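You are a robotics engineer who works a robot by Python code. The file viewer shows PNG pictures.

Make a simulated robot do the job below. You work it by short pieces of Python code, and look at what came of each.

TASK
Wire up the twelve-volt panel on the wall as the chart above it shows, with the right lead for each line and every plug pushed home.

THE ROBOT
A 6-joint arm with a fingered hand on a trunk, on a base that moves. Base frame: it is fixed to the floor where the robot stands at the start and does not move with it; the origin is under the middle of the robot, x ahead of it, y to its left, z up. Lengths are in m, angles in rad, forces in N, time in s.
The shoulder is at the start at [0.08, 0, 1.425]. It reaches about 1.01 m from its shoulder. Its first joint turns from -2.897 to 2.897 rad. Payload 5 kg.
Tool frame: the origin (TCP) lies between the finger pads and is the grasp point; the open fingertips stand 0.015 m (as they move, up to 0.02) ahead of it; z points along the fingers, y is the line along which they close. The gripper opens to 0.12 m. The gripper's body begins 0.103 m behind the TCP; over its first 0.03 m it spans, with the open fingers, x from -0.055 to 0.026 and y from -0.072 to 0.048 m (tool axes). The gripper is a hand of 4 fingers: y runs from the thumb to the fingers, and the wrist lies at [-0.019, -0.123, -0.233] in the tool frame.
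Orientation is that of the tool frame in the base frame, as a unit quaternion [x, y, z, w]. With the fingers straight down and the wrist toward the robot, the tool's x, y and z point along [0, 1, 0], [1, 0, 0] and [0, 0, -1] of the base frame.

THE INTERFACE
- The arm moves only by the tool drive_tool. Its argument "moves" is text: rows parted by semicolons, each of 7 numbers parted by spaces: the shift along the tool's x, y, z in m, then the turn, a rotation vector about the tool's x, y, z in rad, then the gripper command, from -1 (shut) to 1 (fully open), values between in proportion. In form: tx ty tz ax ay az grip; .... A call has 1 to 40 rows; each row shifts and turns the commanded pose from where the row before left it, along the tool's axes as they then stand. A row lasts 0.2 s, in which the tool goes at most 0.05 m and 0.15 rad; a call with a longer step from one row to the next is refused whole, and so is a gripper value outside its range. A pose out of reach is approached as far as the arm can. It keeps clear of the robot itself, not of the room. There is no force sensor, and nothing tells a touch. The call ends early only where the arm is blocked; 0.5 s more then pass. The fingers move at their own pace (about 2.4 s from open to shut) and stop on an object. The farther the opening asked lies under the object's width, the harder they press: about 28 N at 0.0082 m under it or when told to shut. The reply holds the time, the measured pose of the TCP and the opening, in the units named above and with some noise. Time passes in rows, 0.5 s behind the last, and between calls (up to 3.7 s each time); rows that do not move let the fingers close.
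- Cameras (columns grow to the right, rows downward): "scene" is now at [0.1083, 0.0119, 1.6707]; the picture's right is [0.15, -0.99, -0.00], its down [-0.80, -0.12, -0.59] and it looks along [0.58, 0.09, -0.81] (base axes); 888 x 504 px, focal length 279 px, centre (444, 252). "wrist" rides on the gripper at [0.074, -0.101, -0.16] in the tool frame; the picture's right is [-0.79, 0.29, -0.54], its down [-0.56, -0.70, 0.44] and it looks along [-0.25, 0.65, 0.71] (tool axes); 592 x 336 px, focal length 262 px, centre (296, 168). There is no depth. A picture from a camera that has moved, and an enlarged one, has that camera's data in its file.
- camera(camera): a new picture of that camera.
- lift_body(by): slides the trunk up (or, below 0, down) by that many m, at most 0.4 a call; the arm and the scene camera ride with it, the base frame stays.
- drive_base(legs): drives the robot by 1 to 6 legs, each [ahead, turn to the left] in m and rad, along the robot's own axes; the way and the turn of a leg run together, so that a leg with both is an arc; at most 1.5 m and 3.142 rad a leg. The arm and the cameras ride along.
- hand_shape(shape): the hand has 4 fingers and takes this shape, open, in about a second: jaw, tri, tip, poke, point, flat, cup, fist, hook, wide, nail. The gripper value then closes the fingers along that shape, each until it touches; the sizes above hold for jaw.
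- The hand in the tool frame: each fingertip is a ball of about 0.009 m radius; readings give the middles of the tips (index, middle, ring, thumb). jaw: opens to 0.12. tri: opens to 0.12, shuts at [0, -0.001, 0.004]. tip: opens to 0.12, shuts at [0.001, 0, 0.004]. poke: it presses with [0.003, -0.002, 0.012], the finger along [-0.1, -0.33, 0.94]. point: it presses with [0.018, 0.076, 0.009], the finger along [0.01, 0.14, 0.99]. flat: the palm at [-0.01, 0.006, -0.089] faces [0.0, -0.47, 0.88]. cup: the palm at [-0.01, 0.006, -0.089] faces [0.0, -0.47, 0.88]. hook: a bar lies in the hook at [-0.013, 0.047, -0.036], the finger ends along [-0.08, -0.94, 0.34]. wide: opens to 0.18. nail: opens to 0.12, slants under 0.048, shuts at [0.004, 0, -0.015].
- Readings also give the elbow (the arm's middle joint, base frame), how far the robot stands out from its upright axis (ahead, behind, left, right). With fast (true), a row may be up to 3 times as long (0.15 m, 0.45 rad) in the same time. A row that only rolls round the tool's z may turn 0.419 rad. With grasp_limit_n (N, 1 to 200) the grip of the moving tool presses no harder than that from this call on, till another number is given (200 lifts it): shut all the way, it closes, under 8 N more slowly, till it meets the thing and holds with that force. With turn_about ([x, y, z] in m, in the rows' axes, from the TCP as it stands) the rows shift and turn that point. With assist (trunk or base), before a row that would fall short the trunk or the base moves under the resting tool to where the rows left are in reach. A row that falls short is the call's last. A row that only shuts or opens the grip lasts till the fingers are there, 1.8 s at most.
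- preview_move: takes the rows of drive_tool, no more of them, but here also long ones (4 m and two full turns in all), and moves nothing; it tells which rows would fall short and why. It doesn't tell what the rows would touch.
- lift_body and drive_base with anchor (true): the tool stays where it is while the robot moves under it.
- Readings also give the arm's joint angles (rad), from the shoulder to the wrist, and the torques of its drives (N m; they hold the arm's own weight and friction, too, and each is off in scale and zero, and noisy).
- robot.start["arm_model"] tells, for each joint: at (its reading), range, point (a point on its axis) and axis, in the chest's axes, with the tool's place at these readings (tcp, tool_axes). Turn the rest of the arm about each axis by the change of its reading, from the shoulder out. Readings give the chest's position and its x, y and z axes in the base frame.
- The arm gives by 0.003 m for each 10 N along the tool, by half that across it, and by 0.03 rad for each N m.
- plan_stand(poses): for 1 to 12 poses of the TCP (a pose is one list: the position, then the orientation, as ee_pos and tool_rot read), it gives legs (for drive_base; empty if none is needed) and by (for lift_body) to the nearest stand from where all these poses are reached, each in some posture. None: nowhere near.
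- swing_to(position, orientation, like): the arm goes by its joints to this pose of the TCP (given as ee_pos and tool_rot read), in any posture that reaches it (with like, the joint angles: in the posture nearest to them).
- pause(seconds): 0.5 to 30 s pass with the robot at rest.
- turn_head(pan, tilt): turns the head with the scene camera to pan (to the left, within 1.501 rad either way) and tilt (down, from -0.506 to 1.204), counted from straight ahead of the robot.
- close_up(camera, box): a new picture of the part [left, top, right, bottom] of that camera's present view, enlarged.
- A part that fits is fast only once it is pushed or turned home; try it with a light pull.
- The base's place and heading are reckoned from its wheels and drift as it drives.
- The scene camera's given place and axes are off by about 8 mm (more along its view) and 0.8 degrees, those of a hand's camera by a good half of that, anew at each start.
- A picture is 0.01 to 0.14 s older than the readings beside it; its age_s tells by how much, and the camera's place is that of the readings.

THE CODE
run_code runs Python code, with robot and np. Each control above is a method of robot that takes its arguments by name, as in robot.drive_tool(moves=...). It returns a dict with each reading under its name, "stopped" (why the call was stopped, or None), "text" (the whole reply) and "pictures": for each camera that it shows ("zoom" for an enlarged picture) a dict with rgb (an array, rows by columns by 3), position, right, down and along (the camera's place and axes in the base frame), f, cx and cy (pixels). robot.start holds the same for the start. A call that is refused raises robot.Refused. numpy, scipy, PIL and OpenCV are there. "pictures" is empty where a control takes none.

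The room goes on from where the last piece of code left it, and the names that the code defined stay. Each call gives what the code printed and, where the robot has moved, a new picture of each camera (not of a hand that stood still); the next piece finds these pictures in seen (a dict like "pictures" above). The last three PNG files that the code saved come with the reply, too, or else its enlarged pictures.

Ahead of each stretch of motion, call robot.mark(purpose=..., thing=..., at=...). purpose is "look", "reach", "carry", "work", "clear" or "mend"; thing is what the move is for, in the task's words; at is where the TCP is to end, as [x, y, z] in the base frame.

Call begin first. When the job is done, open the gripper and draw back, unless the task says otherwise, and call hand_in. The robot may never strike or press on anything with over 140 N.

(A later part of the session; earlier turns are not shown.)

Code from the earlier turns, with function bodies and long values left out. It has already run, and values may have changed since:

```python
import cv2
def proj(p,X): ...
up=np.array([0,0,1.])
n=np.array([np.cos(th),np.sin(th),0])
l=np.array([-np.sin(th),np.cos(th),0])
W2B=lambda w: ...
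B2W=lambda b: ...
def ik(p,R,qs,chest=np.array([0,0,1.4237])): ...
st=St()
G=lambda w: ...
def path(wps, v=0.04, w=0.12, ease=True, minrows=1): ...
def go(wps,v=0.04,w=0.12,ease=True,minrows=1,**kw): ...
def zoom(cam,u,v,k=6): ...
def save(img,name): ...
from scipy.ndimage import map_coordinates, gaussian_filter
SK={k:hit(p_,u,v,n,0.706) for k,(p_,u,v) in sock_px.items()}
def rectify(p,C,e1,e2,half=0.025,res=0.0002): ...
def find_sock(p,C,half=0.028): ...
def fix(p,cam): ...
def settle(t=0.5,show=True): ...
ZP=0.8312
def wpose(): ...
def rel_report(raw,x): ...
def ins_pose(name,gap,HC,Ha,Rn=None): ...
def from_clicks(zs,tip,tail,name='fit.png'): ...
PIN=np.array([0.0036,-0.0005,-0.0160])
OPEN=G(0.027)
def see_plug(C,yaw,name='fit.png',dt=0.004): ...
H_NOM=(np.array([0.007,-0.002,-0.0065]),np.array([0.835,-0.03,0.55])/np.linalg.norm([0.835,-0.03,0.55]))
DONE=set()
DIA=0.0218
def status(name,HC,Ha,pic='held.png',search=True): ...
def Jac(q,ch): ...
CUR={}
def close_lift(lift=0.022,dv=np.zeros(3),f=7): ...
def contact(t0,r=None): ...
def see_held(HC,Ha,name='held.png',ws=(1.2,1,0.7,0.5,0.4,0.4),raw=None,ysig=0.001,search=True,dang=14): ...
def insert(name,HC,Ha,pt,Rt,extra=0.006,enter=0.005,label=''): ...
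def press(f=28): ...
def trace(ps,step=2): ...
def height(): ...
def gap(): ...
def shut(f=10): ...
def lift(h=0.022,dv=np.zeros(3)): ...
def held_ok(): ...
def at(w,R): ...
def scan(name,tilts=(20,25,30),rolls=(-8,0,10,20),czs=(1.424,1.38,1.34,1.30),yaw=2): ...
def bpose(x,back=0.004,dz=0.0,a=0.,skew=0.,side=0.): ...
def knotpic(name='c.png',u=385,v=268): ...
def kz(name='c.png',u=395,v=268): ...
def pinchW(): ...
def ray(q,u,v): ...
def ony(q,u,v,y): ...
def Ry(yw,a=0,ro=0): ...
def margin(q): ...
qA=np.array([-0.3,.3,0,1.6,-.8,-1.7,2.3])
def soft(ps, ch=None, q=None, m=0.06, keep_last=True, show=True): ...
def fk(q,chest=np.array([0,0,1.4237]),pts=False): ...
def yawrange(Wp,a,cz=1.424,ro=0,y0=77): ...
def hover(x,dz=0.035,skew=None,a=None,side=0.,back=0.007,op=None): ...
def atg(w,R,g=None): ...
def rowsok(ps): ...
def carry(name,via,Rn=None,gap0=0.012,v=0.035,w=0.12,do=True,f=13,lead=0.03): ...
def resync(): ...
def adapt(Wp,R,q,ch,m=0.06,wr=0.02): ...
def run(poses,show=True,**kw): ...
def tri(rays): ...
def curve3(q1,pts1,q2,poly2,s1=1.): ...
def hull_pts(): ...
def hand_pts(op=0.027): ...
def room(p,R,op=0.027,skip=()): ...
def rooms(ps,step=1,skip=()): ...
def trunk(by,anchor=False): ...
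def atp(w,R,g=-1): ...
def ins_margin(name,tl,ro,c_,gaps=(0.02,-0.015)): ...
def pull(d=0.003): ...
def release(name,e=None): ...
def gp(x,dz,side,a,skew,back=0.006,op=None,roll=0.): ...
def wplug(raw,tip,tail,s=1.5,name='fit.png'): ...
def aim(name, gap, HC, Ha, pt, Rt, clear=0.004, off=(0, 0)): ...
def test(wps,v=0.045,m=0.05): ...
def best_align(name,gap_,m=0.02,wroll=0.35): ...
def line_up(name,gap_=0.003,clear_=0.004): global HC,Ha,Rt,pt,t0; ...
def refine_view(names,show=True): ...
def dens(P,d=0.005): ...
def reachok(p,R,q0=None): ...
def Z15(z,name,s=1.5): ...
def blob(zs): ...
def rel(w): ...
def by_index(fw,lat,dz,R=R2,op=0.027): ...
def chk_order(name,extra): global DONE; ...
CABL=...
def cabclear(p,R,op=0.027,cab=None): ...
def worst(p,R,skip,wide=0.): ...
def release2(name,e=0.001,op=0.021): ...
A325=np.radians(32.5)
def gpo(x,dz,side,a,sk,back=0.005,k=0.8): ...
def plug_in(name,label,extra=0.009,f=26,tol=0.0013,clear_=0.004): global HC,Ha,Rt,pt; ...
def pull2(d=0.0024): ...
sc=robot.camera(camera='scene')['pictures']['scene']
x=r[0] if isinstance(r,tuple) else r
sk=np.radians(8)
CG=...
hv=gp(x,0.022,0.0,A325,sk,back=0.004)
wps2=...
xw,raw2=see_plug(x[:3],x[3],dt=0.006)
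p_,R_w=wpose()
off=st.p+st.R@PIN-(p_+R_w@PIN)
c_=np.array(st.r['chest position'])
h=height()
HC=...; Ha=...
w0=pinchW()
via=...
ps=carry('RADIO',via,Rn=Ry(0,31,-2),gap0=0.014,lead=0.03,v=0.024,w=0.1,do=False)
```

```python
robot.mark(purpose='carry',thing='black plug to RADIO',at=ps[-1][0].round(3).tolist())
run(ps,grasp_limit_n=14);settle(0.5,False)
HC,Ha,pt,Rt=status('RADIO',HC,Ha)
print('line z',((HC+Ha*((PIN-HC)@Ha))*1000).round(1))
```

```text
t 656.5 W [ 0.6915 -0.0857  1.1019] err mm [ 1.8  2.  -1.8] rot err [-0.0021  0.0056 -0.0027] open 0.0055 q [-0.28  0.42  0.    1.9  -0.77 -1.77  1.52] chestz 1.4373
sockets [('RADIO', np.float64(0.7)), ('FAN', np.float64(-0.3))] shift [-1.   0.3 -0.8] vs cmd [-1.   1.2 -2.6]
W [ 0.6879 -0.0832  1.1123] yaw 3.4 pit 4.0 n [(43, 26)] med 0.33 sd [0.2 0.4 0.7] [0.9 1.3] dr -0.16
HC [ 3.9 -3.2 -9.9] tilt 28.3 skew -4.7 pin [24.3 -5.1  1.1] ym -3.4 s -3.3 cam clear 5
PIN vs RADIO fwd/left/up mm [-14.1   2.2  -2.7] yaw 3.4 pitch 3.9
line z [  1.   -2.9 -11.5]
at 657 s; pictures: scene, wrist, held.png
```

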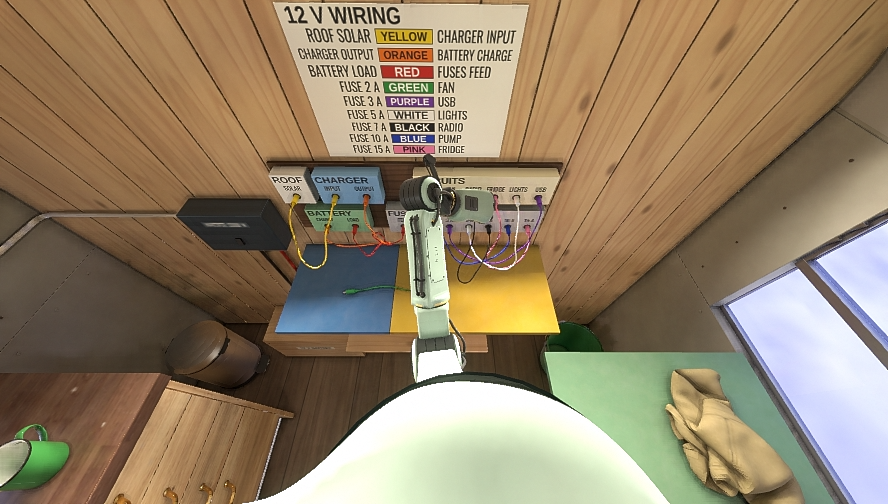

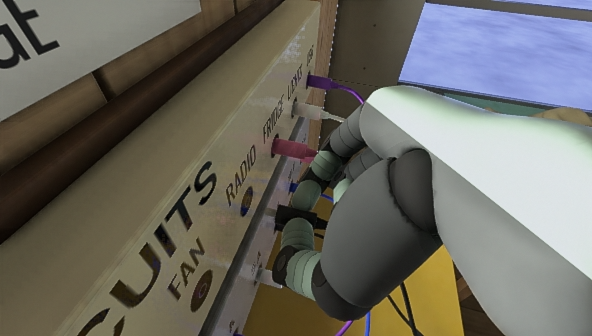

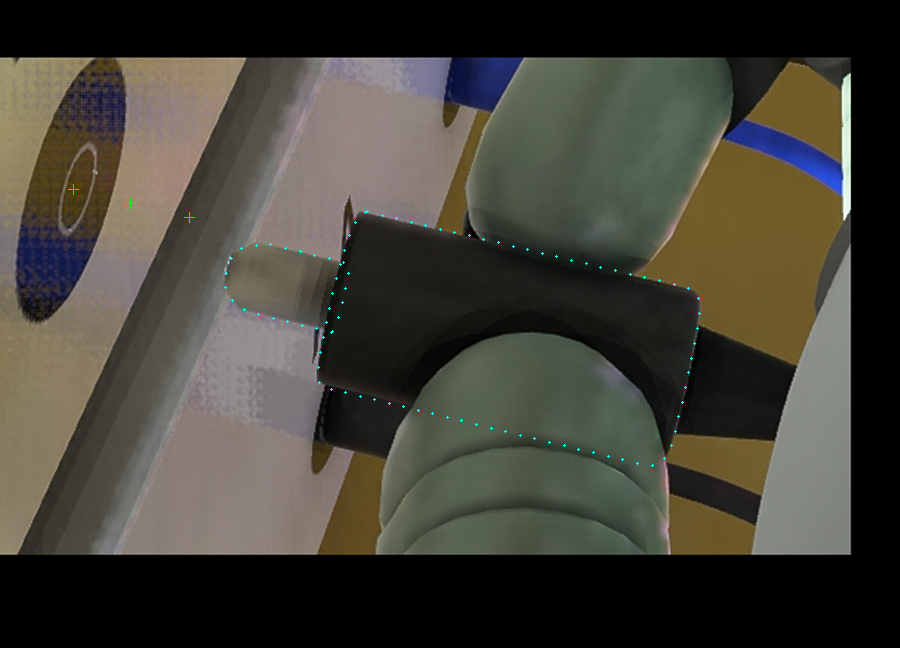

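```python
ok=plug_in('RADIO','black');print(ok)
```

```text
left over misalignment 0.0 deg
sockets [('FAN', np.float64(0.1))] shift [-1.4 -0.4 -0.1] vs cmd [-1.2  1.3 -1.2]
W [ 0.699  -0.0829  1.1176] yaw 0.1 pit 0.1 n [(44, 26)] med 0.28 sd [0.2 0.4 0.7] [0.9 1.3] dr -0.16
HC [  4.   -3.3 -10.2] tilt 28.2 skew -4.7 pin [24.5 -5.2  0.8] ym -3.4 s -3.3 cam clear 5
PIN vs RADIO fwd/left/up mm [-3.3  0.4  1.7] yaw 0.1 pitch 0.1
left over misalignment 0.0 deg
sockets [('FAN', np.float64(-0.2))] shift [-2.3  0.1 -0.1] vs cmd [-1.3  0.7 -1.7]
W [ 0.7    -0.0844  1.1155] yaw 0.3 pit 0.4 n [(44, 26)] med 0.29 sd [0.2 0.4 0.7] [0.9 1.3] dr -0.17
HC [  4.1  -3.4 -10.3] tilt 27.9 skew -4.8 pin [24.6 -5.3  0.6] ym -3.4 s -3.3 cam clear 4
PIN vs RADIO fwd/left/up mm [-3.2 -0.5 -0.3] yaw 0.2 pitch 0.4
free offset 0.4
entered [ 5.   0.6 -1.1] [-1.1  1.4 -1.7]
W [ 0.7044 -0.0837  1.1157] yaw -0.1 pit -1.7 n [(45, 17)] med 0.29 sd [0.2 0.5 0.8] [1.2 1.7] dr -0.18
HC [  3.1  -2.7 -10.4] tilt 30.0 skew -4.5 pin [23.2 -4.5  1.2] ym -3.8 s -2.5 cam clear 9
pin now [ 1.2  0.  -0.9] angle 1.7
NOT entered
False
at 660 s; pictures: scene, wrist, held.png, b.png
```

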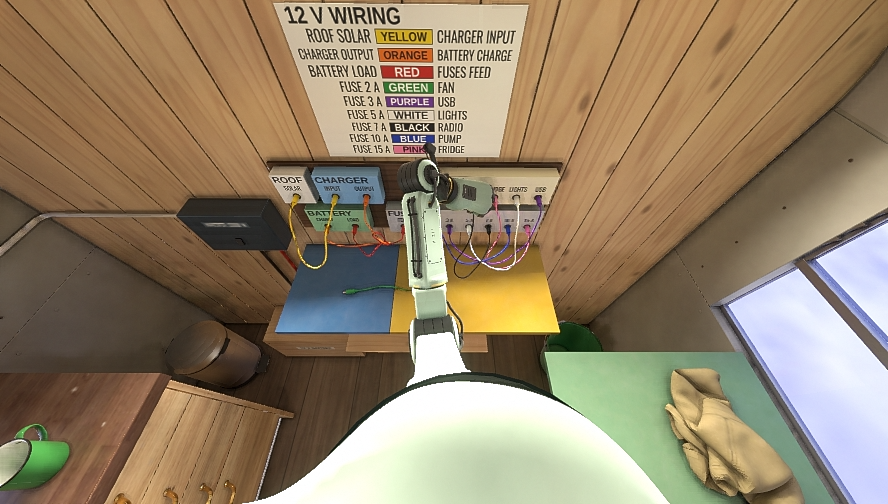

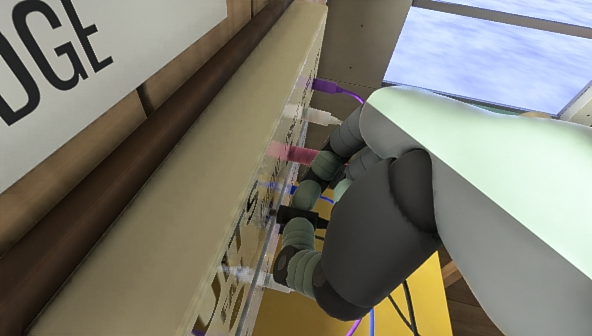

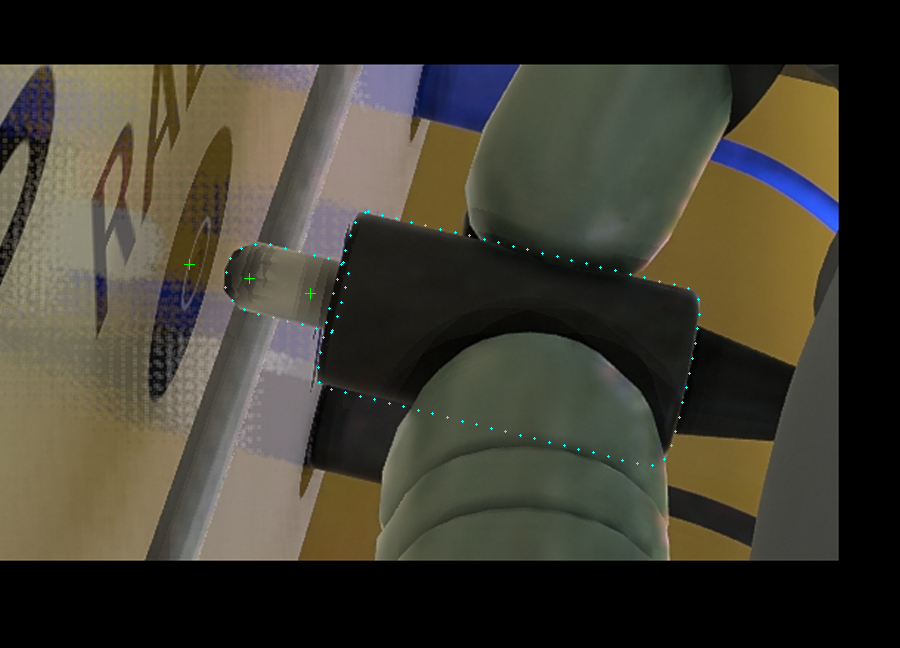

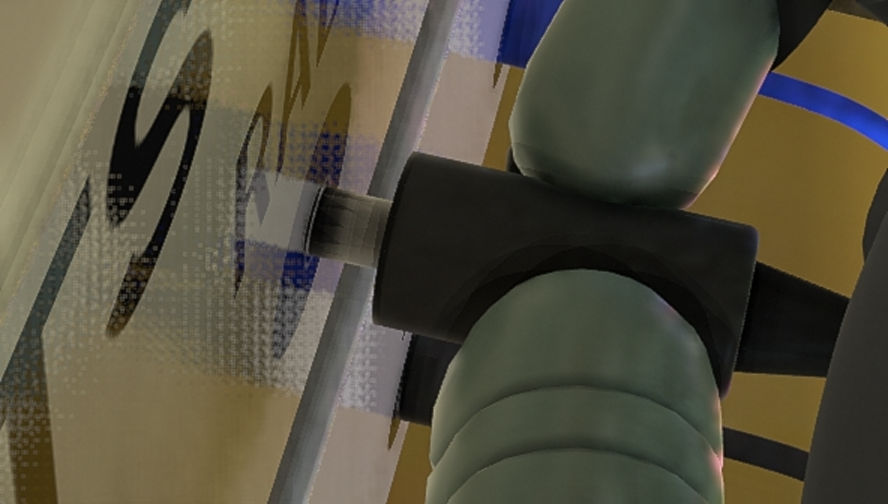

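```python
press(26)
```

```text
pressed [15.2  0.2  3.4] [-6.2  0.5 -1.7] [0.0043, 0.0097, -0.0141] [-0.0001, -0.0147, -0.0171]
at 662 s; pictures: scene, wrist, a.png
```

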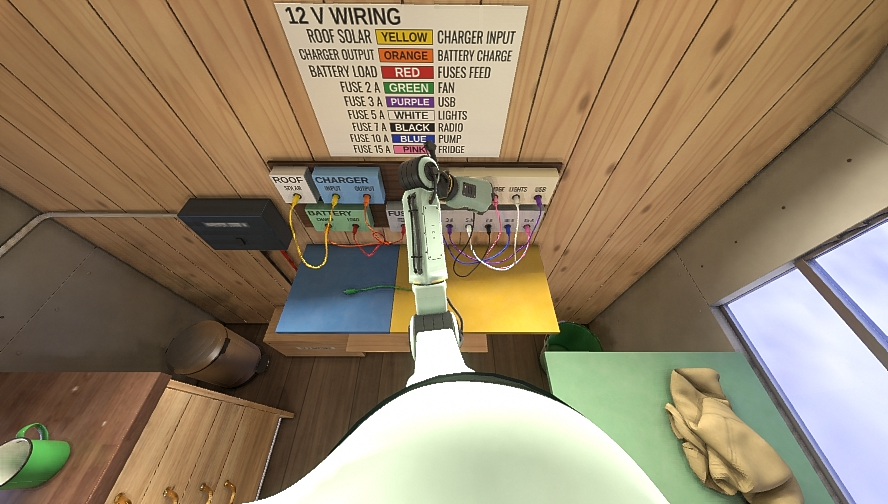

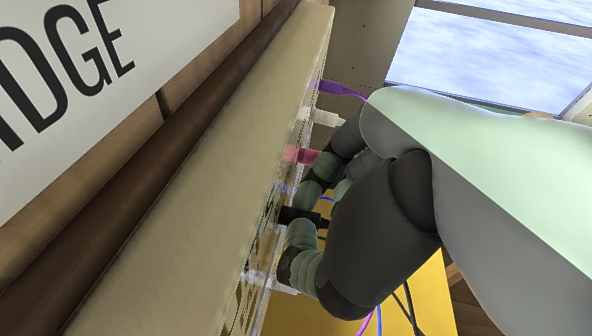

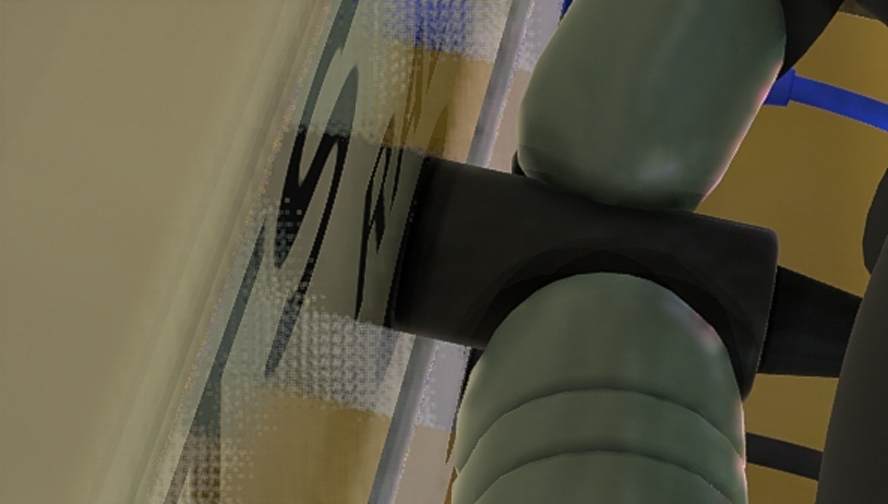

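```python
pull2(0.0026)
zs=zoom('scene',*proj(fix(sc,'scene'),W2B(np.array([0.58,0.25,ZP]))),4);Z15(zs,'a.png')
```

```text
[0.0043, 0.0097, -0.0141] [-0.0001, -0.0147, -0.0171]
pull [-0.5  0.8  1.1] [ 1.1  2.1 -2. ] [0.0043, 0.0097, -0.0141] [0.0016, -0.0163, -0.0166]
at 663 s; pictures: scene, wrist, b.png, a.png
```

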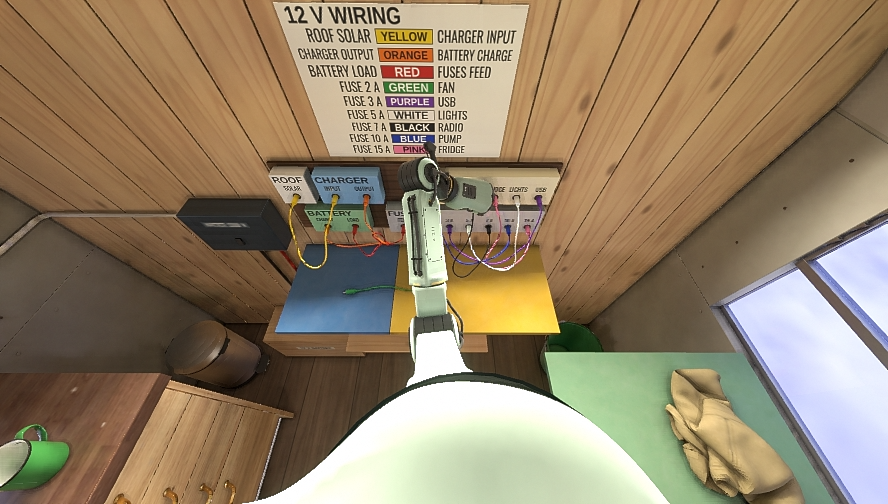

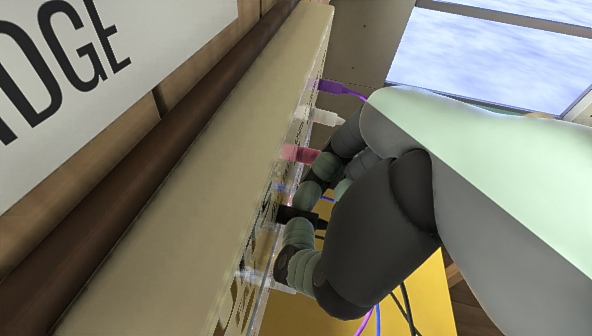

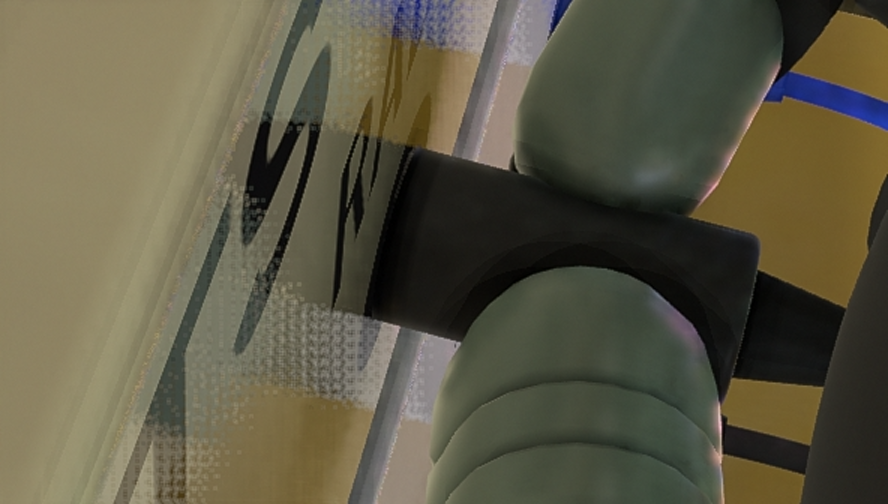

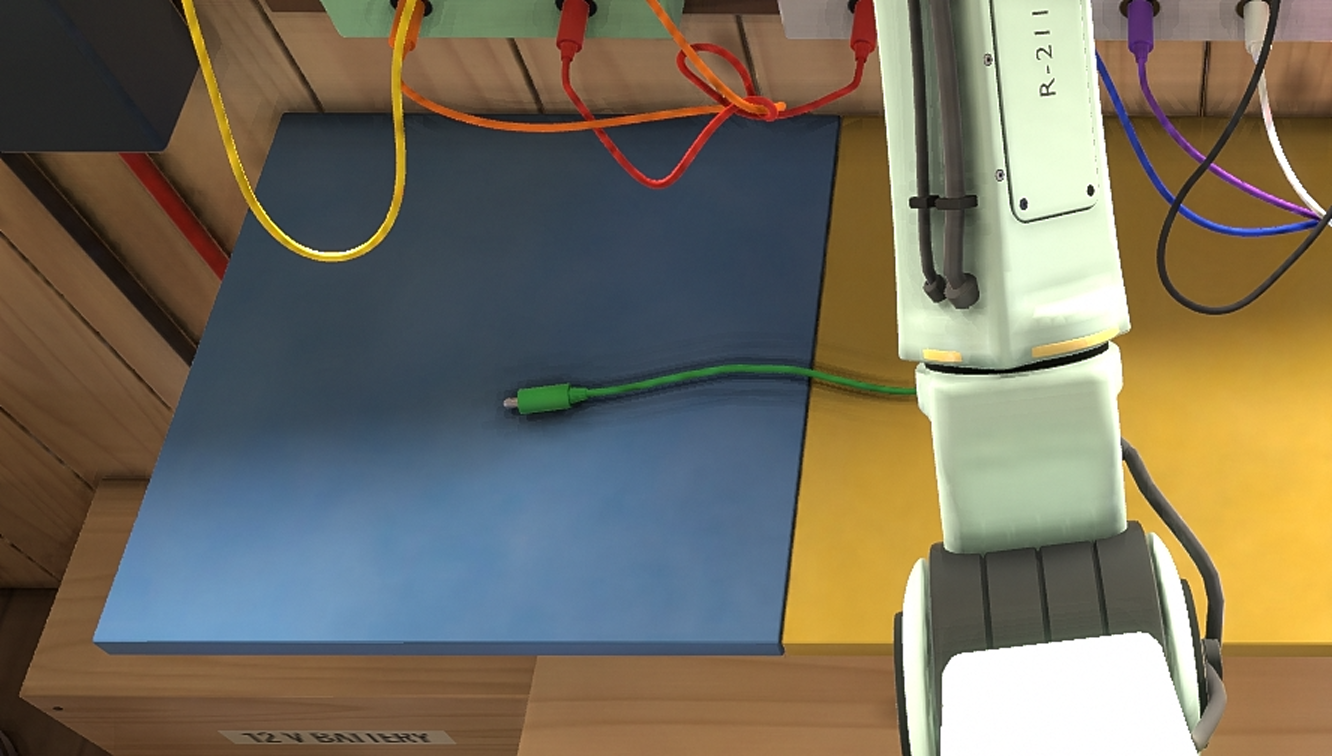

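```python
r=from_clicks(zs,np.array((504,403))/1.5,np.array((587,394))/1.5,None);x=r[0] if isinstance(r,tuple) else r
CUR['green2']=x;CUR.pop('black1',None)
R0_=st.R.copy();w0=pinchW();print(w0)
for d in ([0,0,0],[-0.008,0,0.011],[-0.016,0.002,0.02],[-0.04,0.01,0.028],[-0.08,0.02,0.03]):
    p,R,g=atg(w0+d,R0_);print(d,room(p,R,0.021))
for k,v in CABL.items(): print(k,v[::6].round(3).tolist())
for sk_ in (0,4,8):
  for dz in (0.0005,0.022,0.05):
    p,R,g=gp(x,dz,0.0,A325,np.radians(sk_),back=0.004)
    print(sk_,dz,cabclear(p,R,cab=CABL),room(p,R))
```

```text
W [0.5663 0.3165 0.8281] yaw 97.7 pit -0.0 n [(63, 16)] med 0.10 sd [0.2 0.3 0. ] [1.  0.1] dr 0.02
[ 0.7078 -0.0869  1.1224]
[0, 0, 0] {'circuits': 5, 'FRIDGE': 13}
[-0.008, 0, 0.011] {'circuits': 13, 'FRIDGE': 21}
[-0.016, 0.002, 0.02] {'circuits': 21}
[-0.04, 0.01, 0.028] {}
[-0.08, 0.02, 0.03] {}
yellow [[0.686, 0.426, 1.116], [0.656, 0.429, 1.108], [0.632, 0.43, 1.094], [0.612, 0.429, 1.07], [0.597, 0.427, 1.044], [0.586, 0.421, 1.014], [0.576, 0.409, 0.992], [0.568, 0.38, 0.98], [0.572, 0.356, 0.996], [0.583, 0.343, 1.019], [0.598, 0.333, 1.044], [0.613, 0.325, 1.07], [0.632, 0.32, 1.091], [0.656, 0.316, 1.106]]
orange [[0.686, 0.379, 0.986], [0.662, 0.362, 0.984], [0.652, 0.334, 0.978], [0.651, 0.305, 0.973], [0.652, 0.274, 0.974], [0.653, 0.245, 0.976], [0.647, 0.218, 0.988], [0.637, 0.194, 1.006], [0.62, 0.173, 1.024], [0.61, 0.166, 1.045], [0.616, 0.187, 1.07], [0.626, 0.204, 1.089], [0.647, 0.215, 1.104], [0.679, 0.223, 1.115]]
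red [[0.686, 0.289, 0.986], [0.661, 0.276, 0.975], [0.638, 0.257, 0.969], [0.617, 0.236, 0.972], [0.61, 0.213, 0.987], [0.612, 0.195, 1.017], [0.617, 0.175, 1.029], [0.633, 0.152, 1.017], [0.651, 0.139, 0.995], [0.677, 0.131, 0.987]]
0 0.0005 {'yellow': (113, 98), 'orange': (86, 48), 'red': (86, 40)} {}
0 0.022 {'yellow': (107, 87), 'orange': (66, 36), 'red': (67, 27)} {}
0 0.05 {'yellow': (89, 72), 'orange': (41, 28), 'red': (45, 12)} {}
4 0.0005 {'yellow': (115, 97), 'orange': (86, 49), 'red': (88, 37)} {}
4 0.022 {'yellow': (106, 86), 'orange': (66, 37), 'red': (69, 24)} {}
4 0.05 {'yellow': (87, 71), 'orange': (41, 27), 'red': (47, 8)} {}
8 0.0005 {'yellow': (117, 96), 'orange': (79, 51), 'red': (84, 34)} {}
8 0.022 {'yellow': (104, 85), 'orange': (65, 39), 'red': (70, 20)} {}
8 0.05 {'yellow': (85, 70), 'orange': (40, 25), 'red': (49, 3)} {}
at 663 s; pictures: 1701_zoom.png
```

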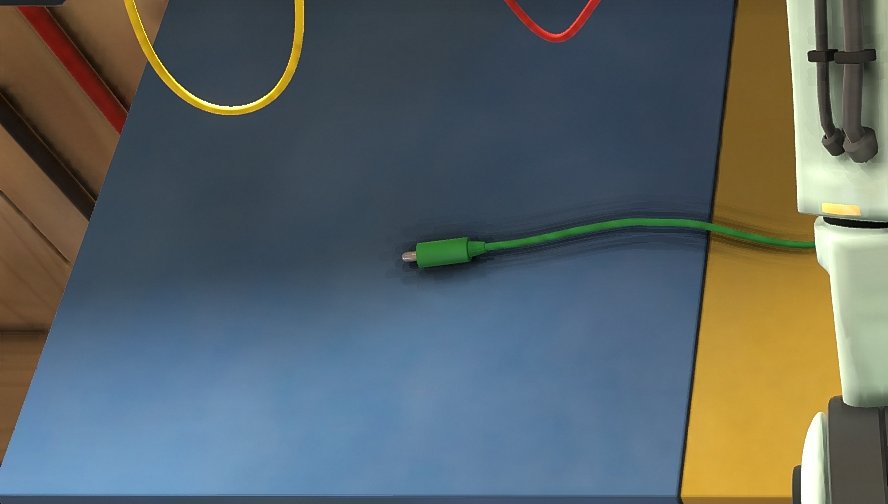

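```python
DONE.add('RADIO');release2('RADIO')
R0_=st.R.copy();w0=pinchW();sk=np.radians(8)
go([atg(w0+[-0.016,0.002,0.021],R0_,G(0.021)),atg(w0+[-0.08,0.01,0.03],R0_,OPEN)],v=0.015,w=0.1)
CG['black']=dens(np.array([[0.686,-0.084,1.116],[0.65,-0.082,1.10],[0.615,-0.07,1.06],[0.59,-0.045,1.0],[0.57,-0.03,0.95],[0.565,-0.06,0.925],[0.585,-0.10,0.95],[0.61,-0.125,0.97],[0.65,-0.145,0.98],[0.686,-0.148,0.986]]))
hv=gp(x,0.022,0.0,A325,sk,back=0.0045)
wps2=[atg((0.55,-0.03,1.135),Ry(12,32),OPEN),atg((0.497,0.13,1.03),Ry(52,32.5),OPEN),atg((0.505,0.26,0.91),Ry(93,32.5),OPEN),atg((0.54,0.30,0.864),Ry(104,32.5),OPEN),hv]
ps=soft(path(wps2,v=0.04,w=0.12));rooms(ps)
print([min(min(v) for v in cabclear(p,R,cab={**CG,**CABL}).values()) for p,R,g in ps])
```

```text
tips apart 0.0412
t 667.3 W [ 0.6326 -0.0765  1.1357] err mm [-0.6  1.8 -1. ] rot err [-0.0013  0.0017  0.003 ] open 0.0254 q [-0.32  0.42  0.    2.05 -0.88 -1.98  1.41] chestz 1.4376
lean [2, 1, 0, 0, 0, 0, 0, 0, 0, 0, 0, 0, 0, 0, 0, 0, 0, 0, 0, 0] max dq [0.04 0.09 0.   0.17 0.11 0.09 0.16] end q [-0.53  0.14  0.    1.49  0.48 -0.92  0.14]
clearances (mm,row) {}
[53, 64, 78, 88, 94, 94, 92, 83, 92, 90, 65, 46, 49, 49, 45, 43, 41, 36, 24, 20]
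at 667 s; pictures: scene, wrist
```

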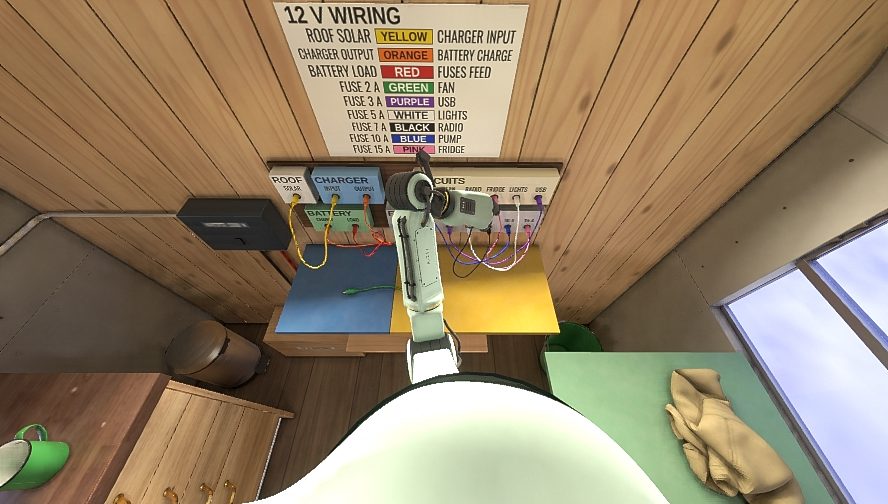

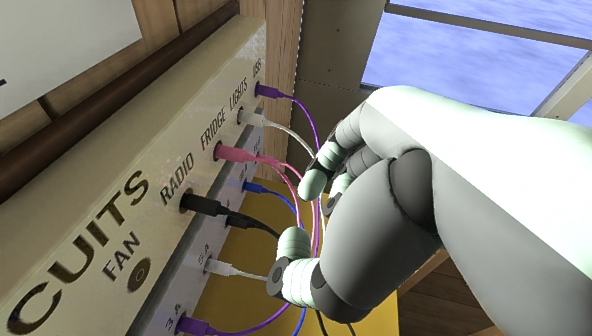

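```python
robot.mark(purpose='reach',thing='green lead, second plug',at=gp(x,0,0,A325,sk,back=0.0045)[0].round(3).tolist())
run(ps);settle(0.5,False)
xw,raw2=see_plug(x[:3],x[3],dt=0.005);rel_report(raw2,xw)
p_,R_w=wpose();off=st.p+st.R@PIN-(p_+R_w@PIN);off[2]=0;print('off',B2W(off).round(4))
Z15(zoom('scene',*proj(fix(sc,'scene'),SK['5A']-n*0.05),4),'a.png')
```

```text
t 671.7 W [0.5666 0.3168 0.833 ] err mm [ 0.8 -0.8 -1.6] rot err [-0.0014  0.0058  0.0015] open 0.0255 q [-0.53  0.14  0.    1.48  0.48 -0.92  0.14] chestz 1.4376
W [0.5659 0.3163 0.8281] yaw 98.5 pit -0.0 n [(63, 24)] med 0.20 sd [0.1 0.1 0. ] [0.4 0.1] dr 0.00
tip 0 fwd/left/up mm [  1.2 -22.6  20.1]
tip 3 fwd/left/up mm [-6.9 22.6 22.9]
off [ 0.0004 -0.0012  0.    ]
at 672 s; pictures: scene, wrist, fit.png, a.png
```

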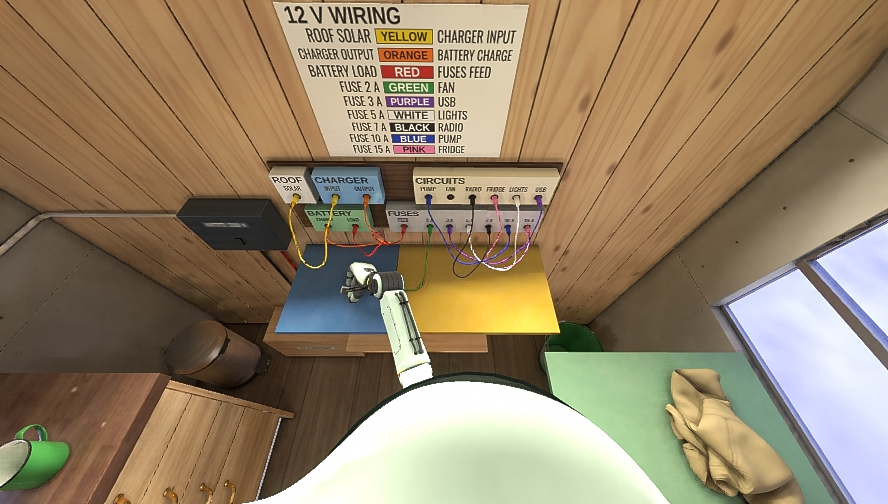

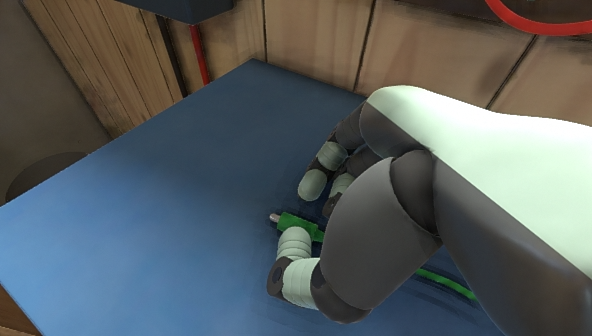

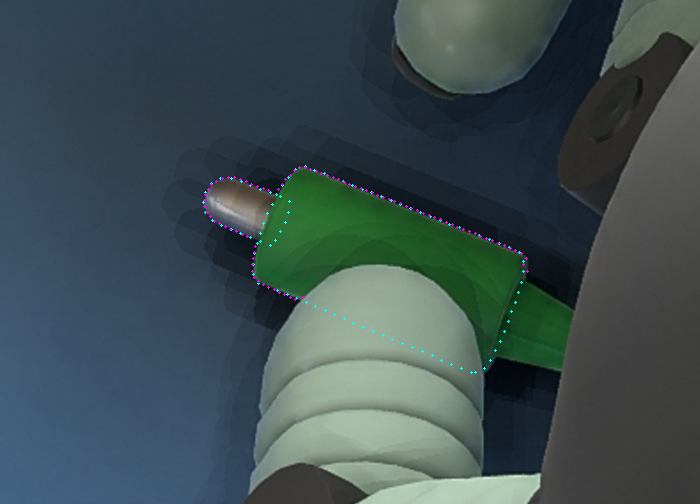

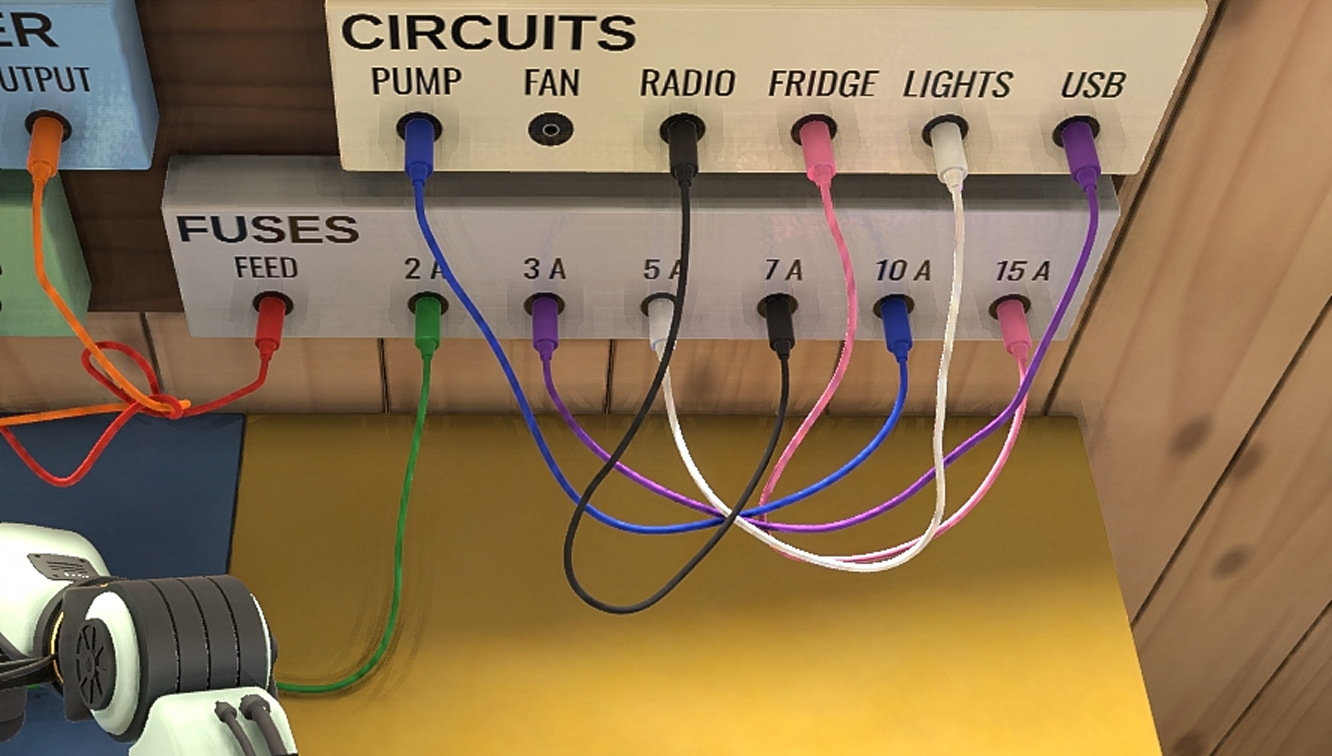

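```python
go([gpo(xw,0.008,0.0,A325,sk,back=0.0042),gpo(xw,0.0012,0.0,A325,sk,back=0.0042)],v=0.007,show=False)
h=height()
if h<4:
    ok=shut(10)
    if gap()>0.029:
        run([(st.p+up*0.0005*j,st.R,-1.0) for j in (1,2,3)],show=False);print(gap())
    HC,Ha=see_held(*H_NOM,'held.png');print('line z',((HC+Ha*((PIN-HC)@Ha))*1000).round(1))
```

```text
pinch height over plug axis 3.0 [-3.18, 13.51, -2.27, 9.24, -0.21, 0.43, -0.33]
shut 0.7 s, tips apart 34.1
tips apart 26.2
W [0.5619 0.3144 0.828 ] yaw 107.3 pit 1.4 n [(51, 26)] med 0.37 sd [0.3 0.3 0.6] [0.8 1.2] dr -0.09
HC [  4.8  -3.8 -12.7] tilt 31.1 skew -0.6 pin [24.7 -4.1 -0.6] ym -3.6 s -2.8 cam clear 19
line z [  2.4  -3.8 -14.1]
at 675 s; pictures: scene, wrist, held.png
```

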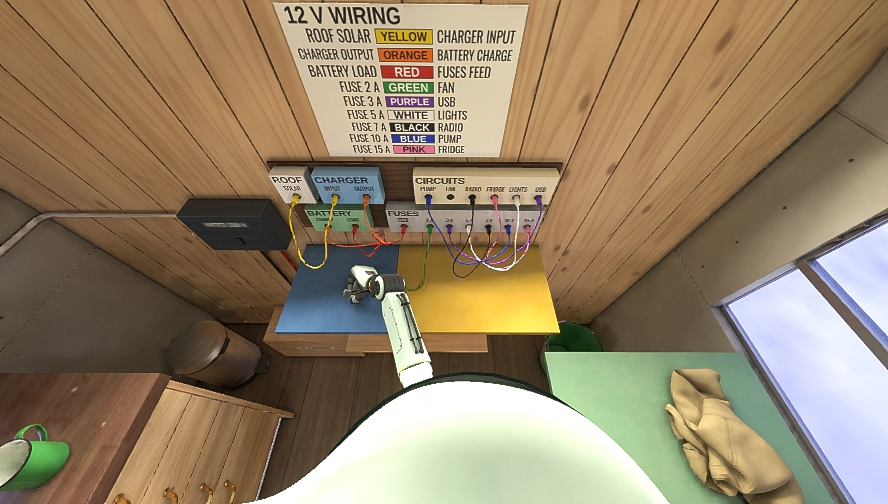

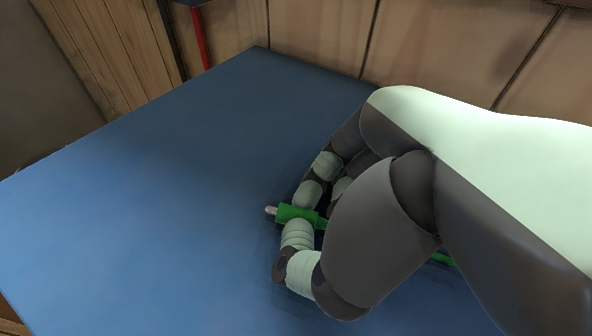

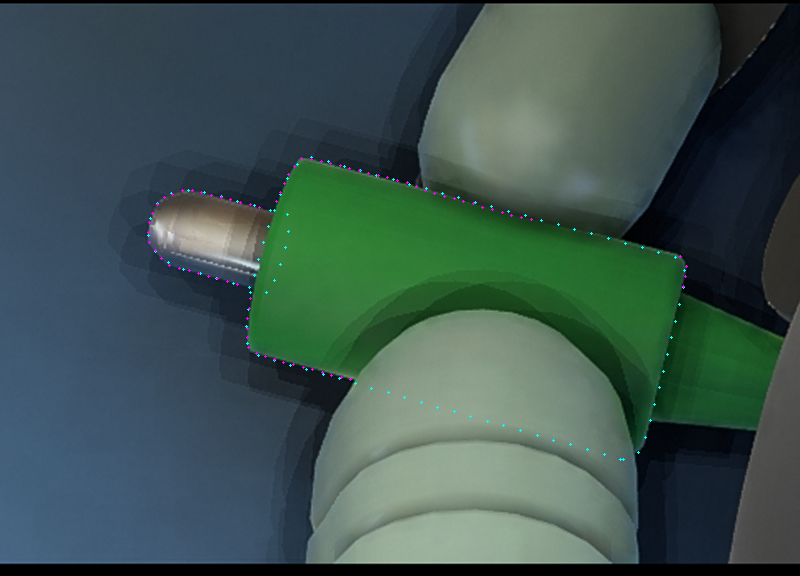

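```python
w0=pinchW();c_=np.array(st.r['chest position'])
Hq=np.array([np.cos(np.radians(27.5)),-0.07,np.sin(np.radians(27.5))]);Hq/=np.linalg.norm(Hq)
for ro in (-4,-2,0,2,4):
    p,R=ins_pose('FAN',-0.0095,HC+[0,0,0.0015],Hq,Ry(0,31,ro));q_,e=ik(p,R,qA,c_);print(ro,room(p,R,0.008),room(p,R,0.021),round(margin(q_),2),round(e,4))
via=[atg(w0+[-0.012,-0.006,0.028],Ry(103,34),-1),atg((0.51,0.25,0.92),Ry(78,41),-1),atg((0.505,0.125,1.04),Ry(36,44),-1),atg((0.555,0.005,1.115),Ry(6,37),-1)]
ps=carry('FAN',via,Rn=Ry(0,31,0),gap0=0.014,lead=0.03,v=0.024,w=0.1,do=False)
rooms(ps)
CC={k:v for k,v in {**CG,**CABL}.items() if k!='green'}
print([min(min(v) for v in cabclear(p,R,0.008,cab=CC).values()) for p,R,g in ps])
```

```text
-4 {'circuits': 7, 'RADIO': 18, 'PUMP': 4} {'circuits': 6, 'RADIO': 13, 'PUMP': -1} 0.13 0.0
-2 {'circuits': 7, 'RADIO': 17, 'PUMP': 6} {'circuits': 6, 'RADIO': 12, 'PUMP': 0} 0.12 0.0
0 {'circuits': 7, 'RADIO': 16, 'PUMP': 7} {'circuits': 6, 'RADIO': 11, 'PUMP': 2} 0.11 0.0
2 {'circuits': 7, 'RADIO': 16, 'PUMP': 8} {'circuits': 6, 'RADIO': 10, 'PUMP': 3} 0.09 0.0
4 {'circuits': 7, 'RADIO': 15, 'PUMP': 10} {'circuits': 6, 'RADIO': 9, 'PUMP': 5} 0.08 0.0
lean [0, 0, 0, 0, 0, 0, 0, 0, 0, 0, 0, 0, 0, 0, 0, 0, 0, 0, 0, 0, 0, 0, 0, 0, 0, 0, 0, 0, 0] max dq [0.04 0.06 0.   0.1  0.11 0.09 0.14] end q [-0.39  0.45  0.    1.87 -0.79 -1.85  1.58]
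clearances (mm,row) {'RADIO': (17, 28), 'PUMP': (9, 28)}
[29, 26, 28, 30, 36, 41, 45, 43, 43, 43, 45, 59, 82, 89, 95, 88, 103, 97, 93, 88, 85, 79, 69, 56, 42, 29, 19, 14, 12]
at 675 s; pictures: none, as the robot has not moved
```

```python
ps=carry('FAN',via,Rn=Ry(0,31,2),gap0=0.014,lead=0.03,v=0.024,w=0.1,do=False)
robot.mark(purpose='carry',thing='green plug to FAN',at=ps[-1][0].round(3).tolist())
run(ps,grasp_limit_n=14);settle(0.5,False)
HC,Ha,pt,Rt=status('FAN',HC,Ha)
print('line z',((HC+Ha*((PIN-HC)@Ha))*1000).round(1))
```

```text
lean [0, 0, 0, 0, 0, 0, 0, 0, 0, 0, 0, 0, 0, 0, 0, 0, 0, 0, 0, 0, 0, 0, 0, 0, 0, 0, 0, 0, 0] max dq [0.04 0.06 0.   0.1  0.11 0.09 0.14] end q [-0.37  0.45  0.    1.88 -0.76 -1.87  1.59]
t 681.5 W [ 0.6898 -0.0205  1.1006] err mm [ 0.7  2.8 -1.8] rot err [-0.0057  0.0046  0.0011] open 0.0056 q [-0.38  0.46  0.    1.87 -0.76 -1.86  1.59] chestz 1.4385
sockets [] shift [0. 0. 0.] vs cmd [ 0.6  1.8 -1.5]
W [ 0.6883 -0.0184  1.1121] yaw 0.7 pit 5.1 n [(44, 26)] med 0.34 sd [0.2 0.4 0.7] [0.8 1.3] dr -0.20
HC [  4.5  -3.2 -10.2] tilt 26.0 skew -1.3 pin [25.4 -3.7 -0. ] ym -3.3 s -3.4 cam clear 4
PIN vs FAN fwd/left/up mm [-12.5   1.6  -1.7] yaw 0.7 pitch 5.1
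line z [  1.4  -3.1 -11.7]
at 682 s; pictures: scene, wrist, held.png
```

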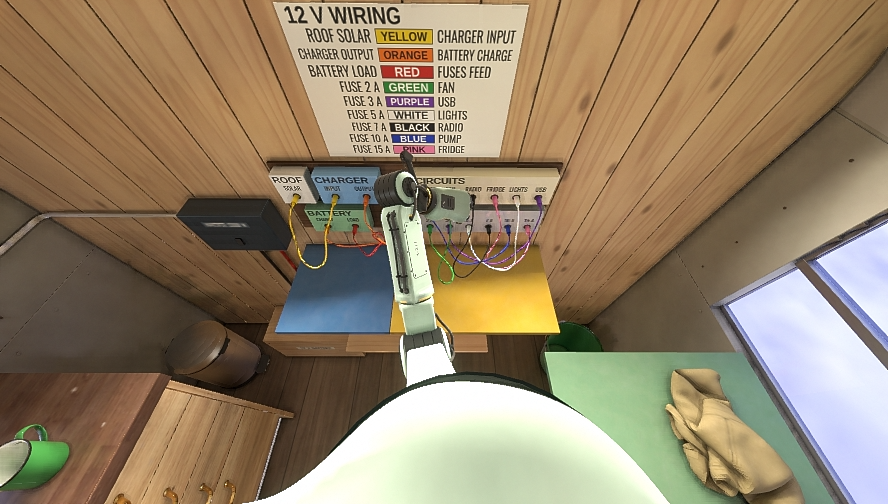

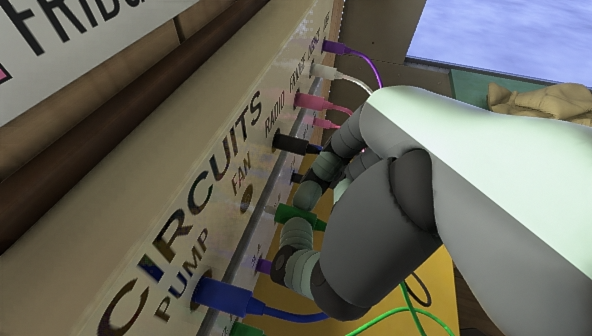

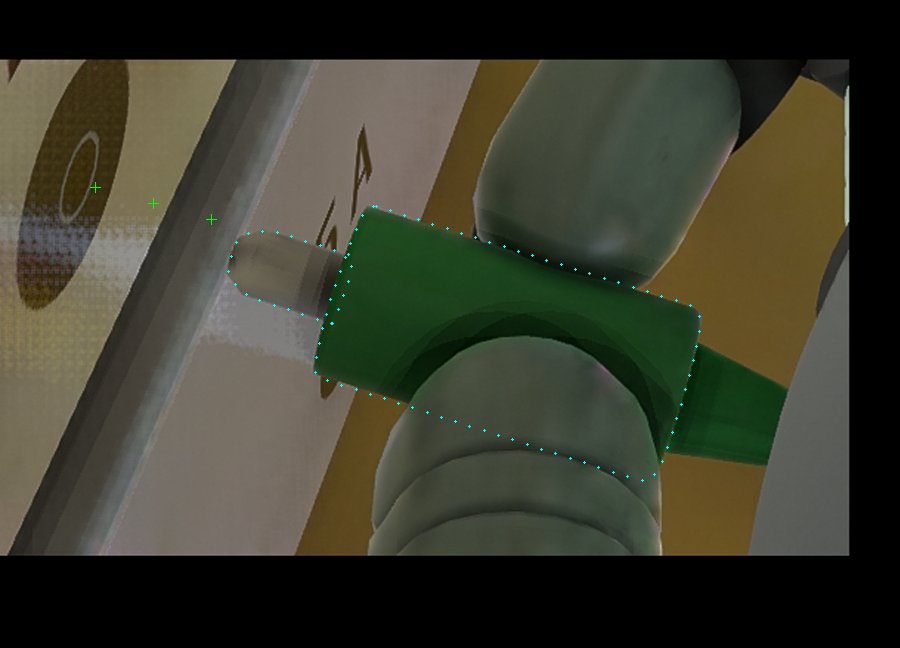

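```python
full=fix(robot.camera(camera='wrist')['pictures']['wrist'],'wrist')
zz=zoom('wrist',*proj(full,SK['FAN']),6);pz=fix(zz,'wrist')
im,s=rectify(pz,SK['FAN'],-l,-up,0.022);save(cv2.resize(im,None,fx=3,fy=3,interpolation=cv2.INTER_CUBIC),'a.png');Z15(zz,'b.png',2)
```

```text
at 682 s; pictures: a.png, b.png
```

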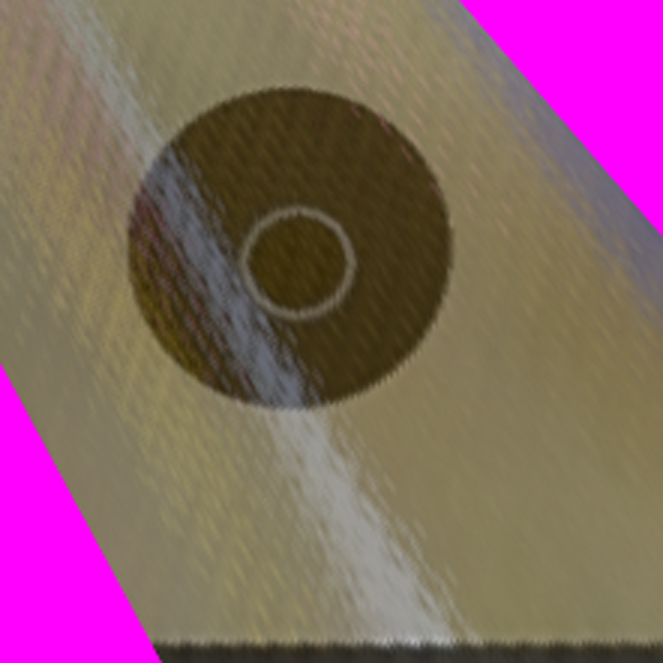

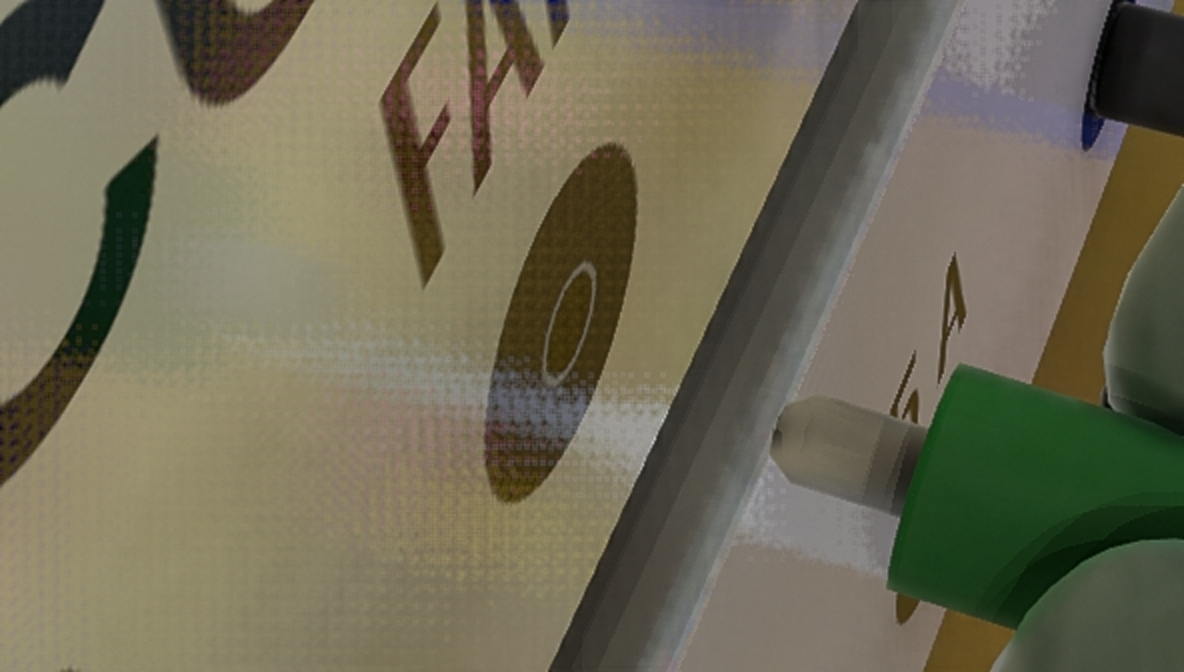

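```python
_fs0=find_sock
def find_sock(p,C,half=0.028):
    d,im=_fs0(p,C,half)
    if d and d['dev']<0.014: return d,im
    im,s=rectify(p,C,-l,-up,half);bad=(im[...,0]==255)&(im[...,1]==0);g=gaussian_filter(im.astype(float).mean(2),1.2);bad=cv2.dilate(bad.astype(np.uint8),np.ones((9,9),np.uint8))>0
    an=np.linspace(0,2*np.pi,72,endpoint=False);r0=DIA*1e-3/2/0.0002 if DIA>1 else DIA/2/0.0002;c0=(len(s)-1)/2;best=(-1e9,)
    def smp(cx,cy,r): return map_coordinates(g,[cy+r*np.sin(an),cx+r*np.cos(an)],order=1,mode='nearest')
    for cx in np.arange(c0-45,c0+46,2):
        for cy in np.arange(c0-55,c0+56,2):
            v=np.clip(smp(cx,cy,r0+3)-smp(cx,cy,r0-3),-25,25).mean()
            if v>best[0]: best=(v,cx,cy)
    _,cx,cy=best;rr=np.arange(r0-8,r0+8.01,0.25);P_=[]
    for a_ in an:
        X_=cx+rr*np.cos(a_);Y_=cy+rr*np.sin(a_)
        if map_coordinates(bad.astype(float),[Y_,X_],order=0,mode='constant',cval=1).any(): continue
        dv=np.gradient(map_coordinates(g,[Y_,X_],order=1));j=dv.argmax()
        if dv[j]>1.0 and 0<j<len(rr)-1: P_.append((X_[j],Y_[j]))
    if len(P_)<40: return None,im
    P_=np.array(P_,np.float32)
    for it in range(3):
        e=cv2.fitEllipse(P_);q_=P_-np.array(e[0]);t_=np.radians(e[2]);rho=np.hypot(q_@[np.cos(t_),np.sin(t_)]/(e[1][0]/2),q_@[-np.sin(t_),np.cos(t_)]/(e[1][1]/2))
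        k_=np.abs(rho-1)<max(0.012,2*np.std(rho));dev=np.std(rho[k_]);P_=P_[k_]
    X=C-l*(s[0]+e[0][0]*0.0002)-up*(s[0]+e[0][1]*0.0002);uv=proj(p,X);cv2.ellipse(im,e,(0,255,0),1)
    save(cv2.resize(im,None,fx=2.5,fy=2.5),'sock.png');print('rim fit',len(P_),round(float(dev),4),np.round(np.array(e[1])*0.2,1),round(best[0],1))
    return dict(xy=np.array([(uv[0]-p['cx'])/p['f'],(uv[1]-p['cy'])/p['f']]),X=X,dia=np.array(e[1])*0.2,dev=dev),im
print(DIA)
HC,Ha,pt,Rt=status('FAN',HC,Ha,search=False)
p,R=aim('FAN',0.003,HC,Ha,pt,Rt);c_=np.array(st.r['chest position'])
for d in (0,0.02):
    q_,e=ik(p+n*d,R,np.array(st.r['joint angles']),c_);print(margin(q_),e)
print(room(p+n*0.013,R,0.008))
```

```text
0.0218
rim fit 71 0.0049 [21.3 21.5] 25.0
sockets [('FAN', np.float64(1.9))] shift [-1.4 -0.2 -0.9] vs cmd [-1.   1.8 -2.4]
W [ 0.6884 -0.0186  1.1118] yaw 0.9 pit 5.4 n [(45, 26)] med 0.31 sd [0.2 0.3 0.6] [0.8 1.3] dr -0.20
HC [ 4.4 -3.  -9.9] tilt 25.7 skew -1.5 pin [25.4 -3.6  0.2] ym -3.3 s -3.4 cam clear 3
PIN vs FAN fwd/left/up mm [-14.    1.5  -2.8] yaw 0.9 pitch 5.4
left over misalignment 0.0 deg
0.06769659879119216 1.367206331345302e-11
0.09696284742138994 3.7327944510023776e-14
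{'circuits': 6, 'RADIO': 15, 'PUMP': 12}
at 682 s; pictures: sock.png, held.png
```

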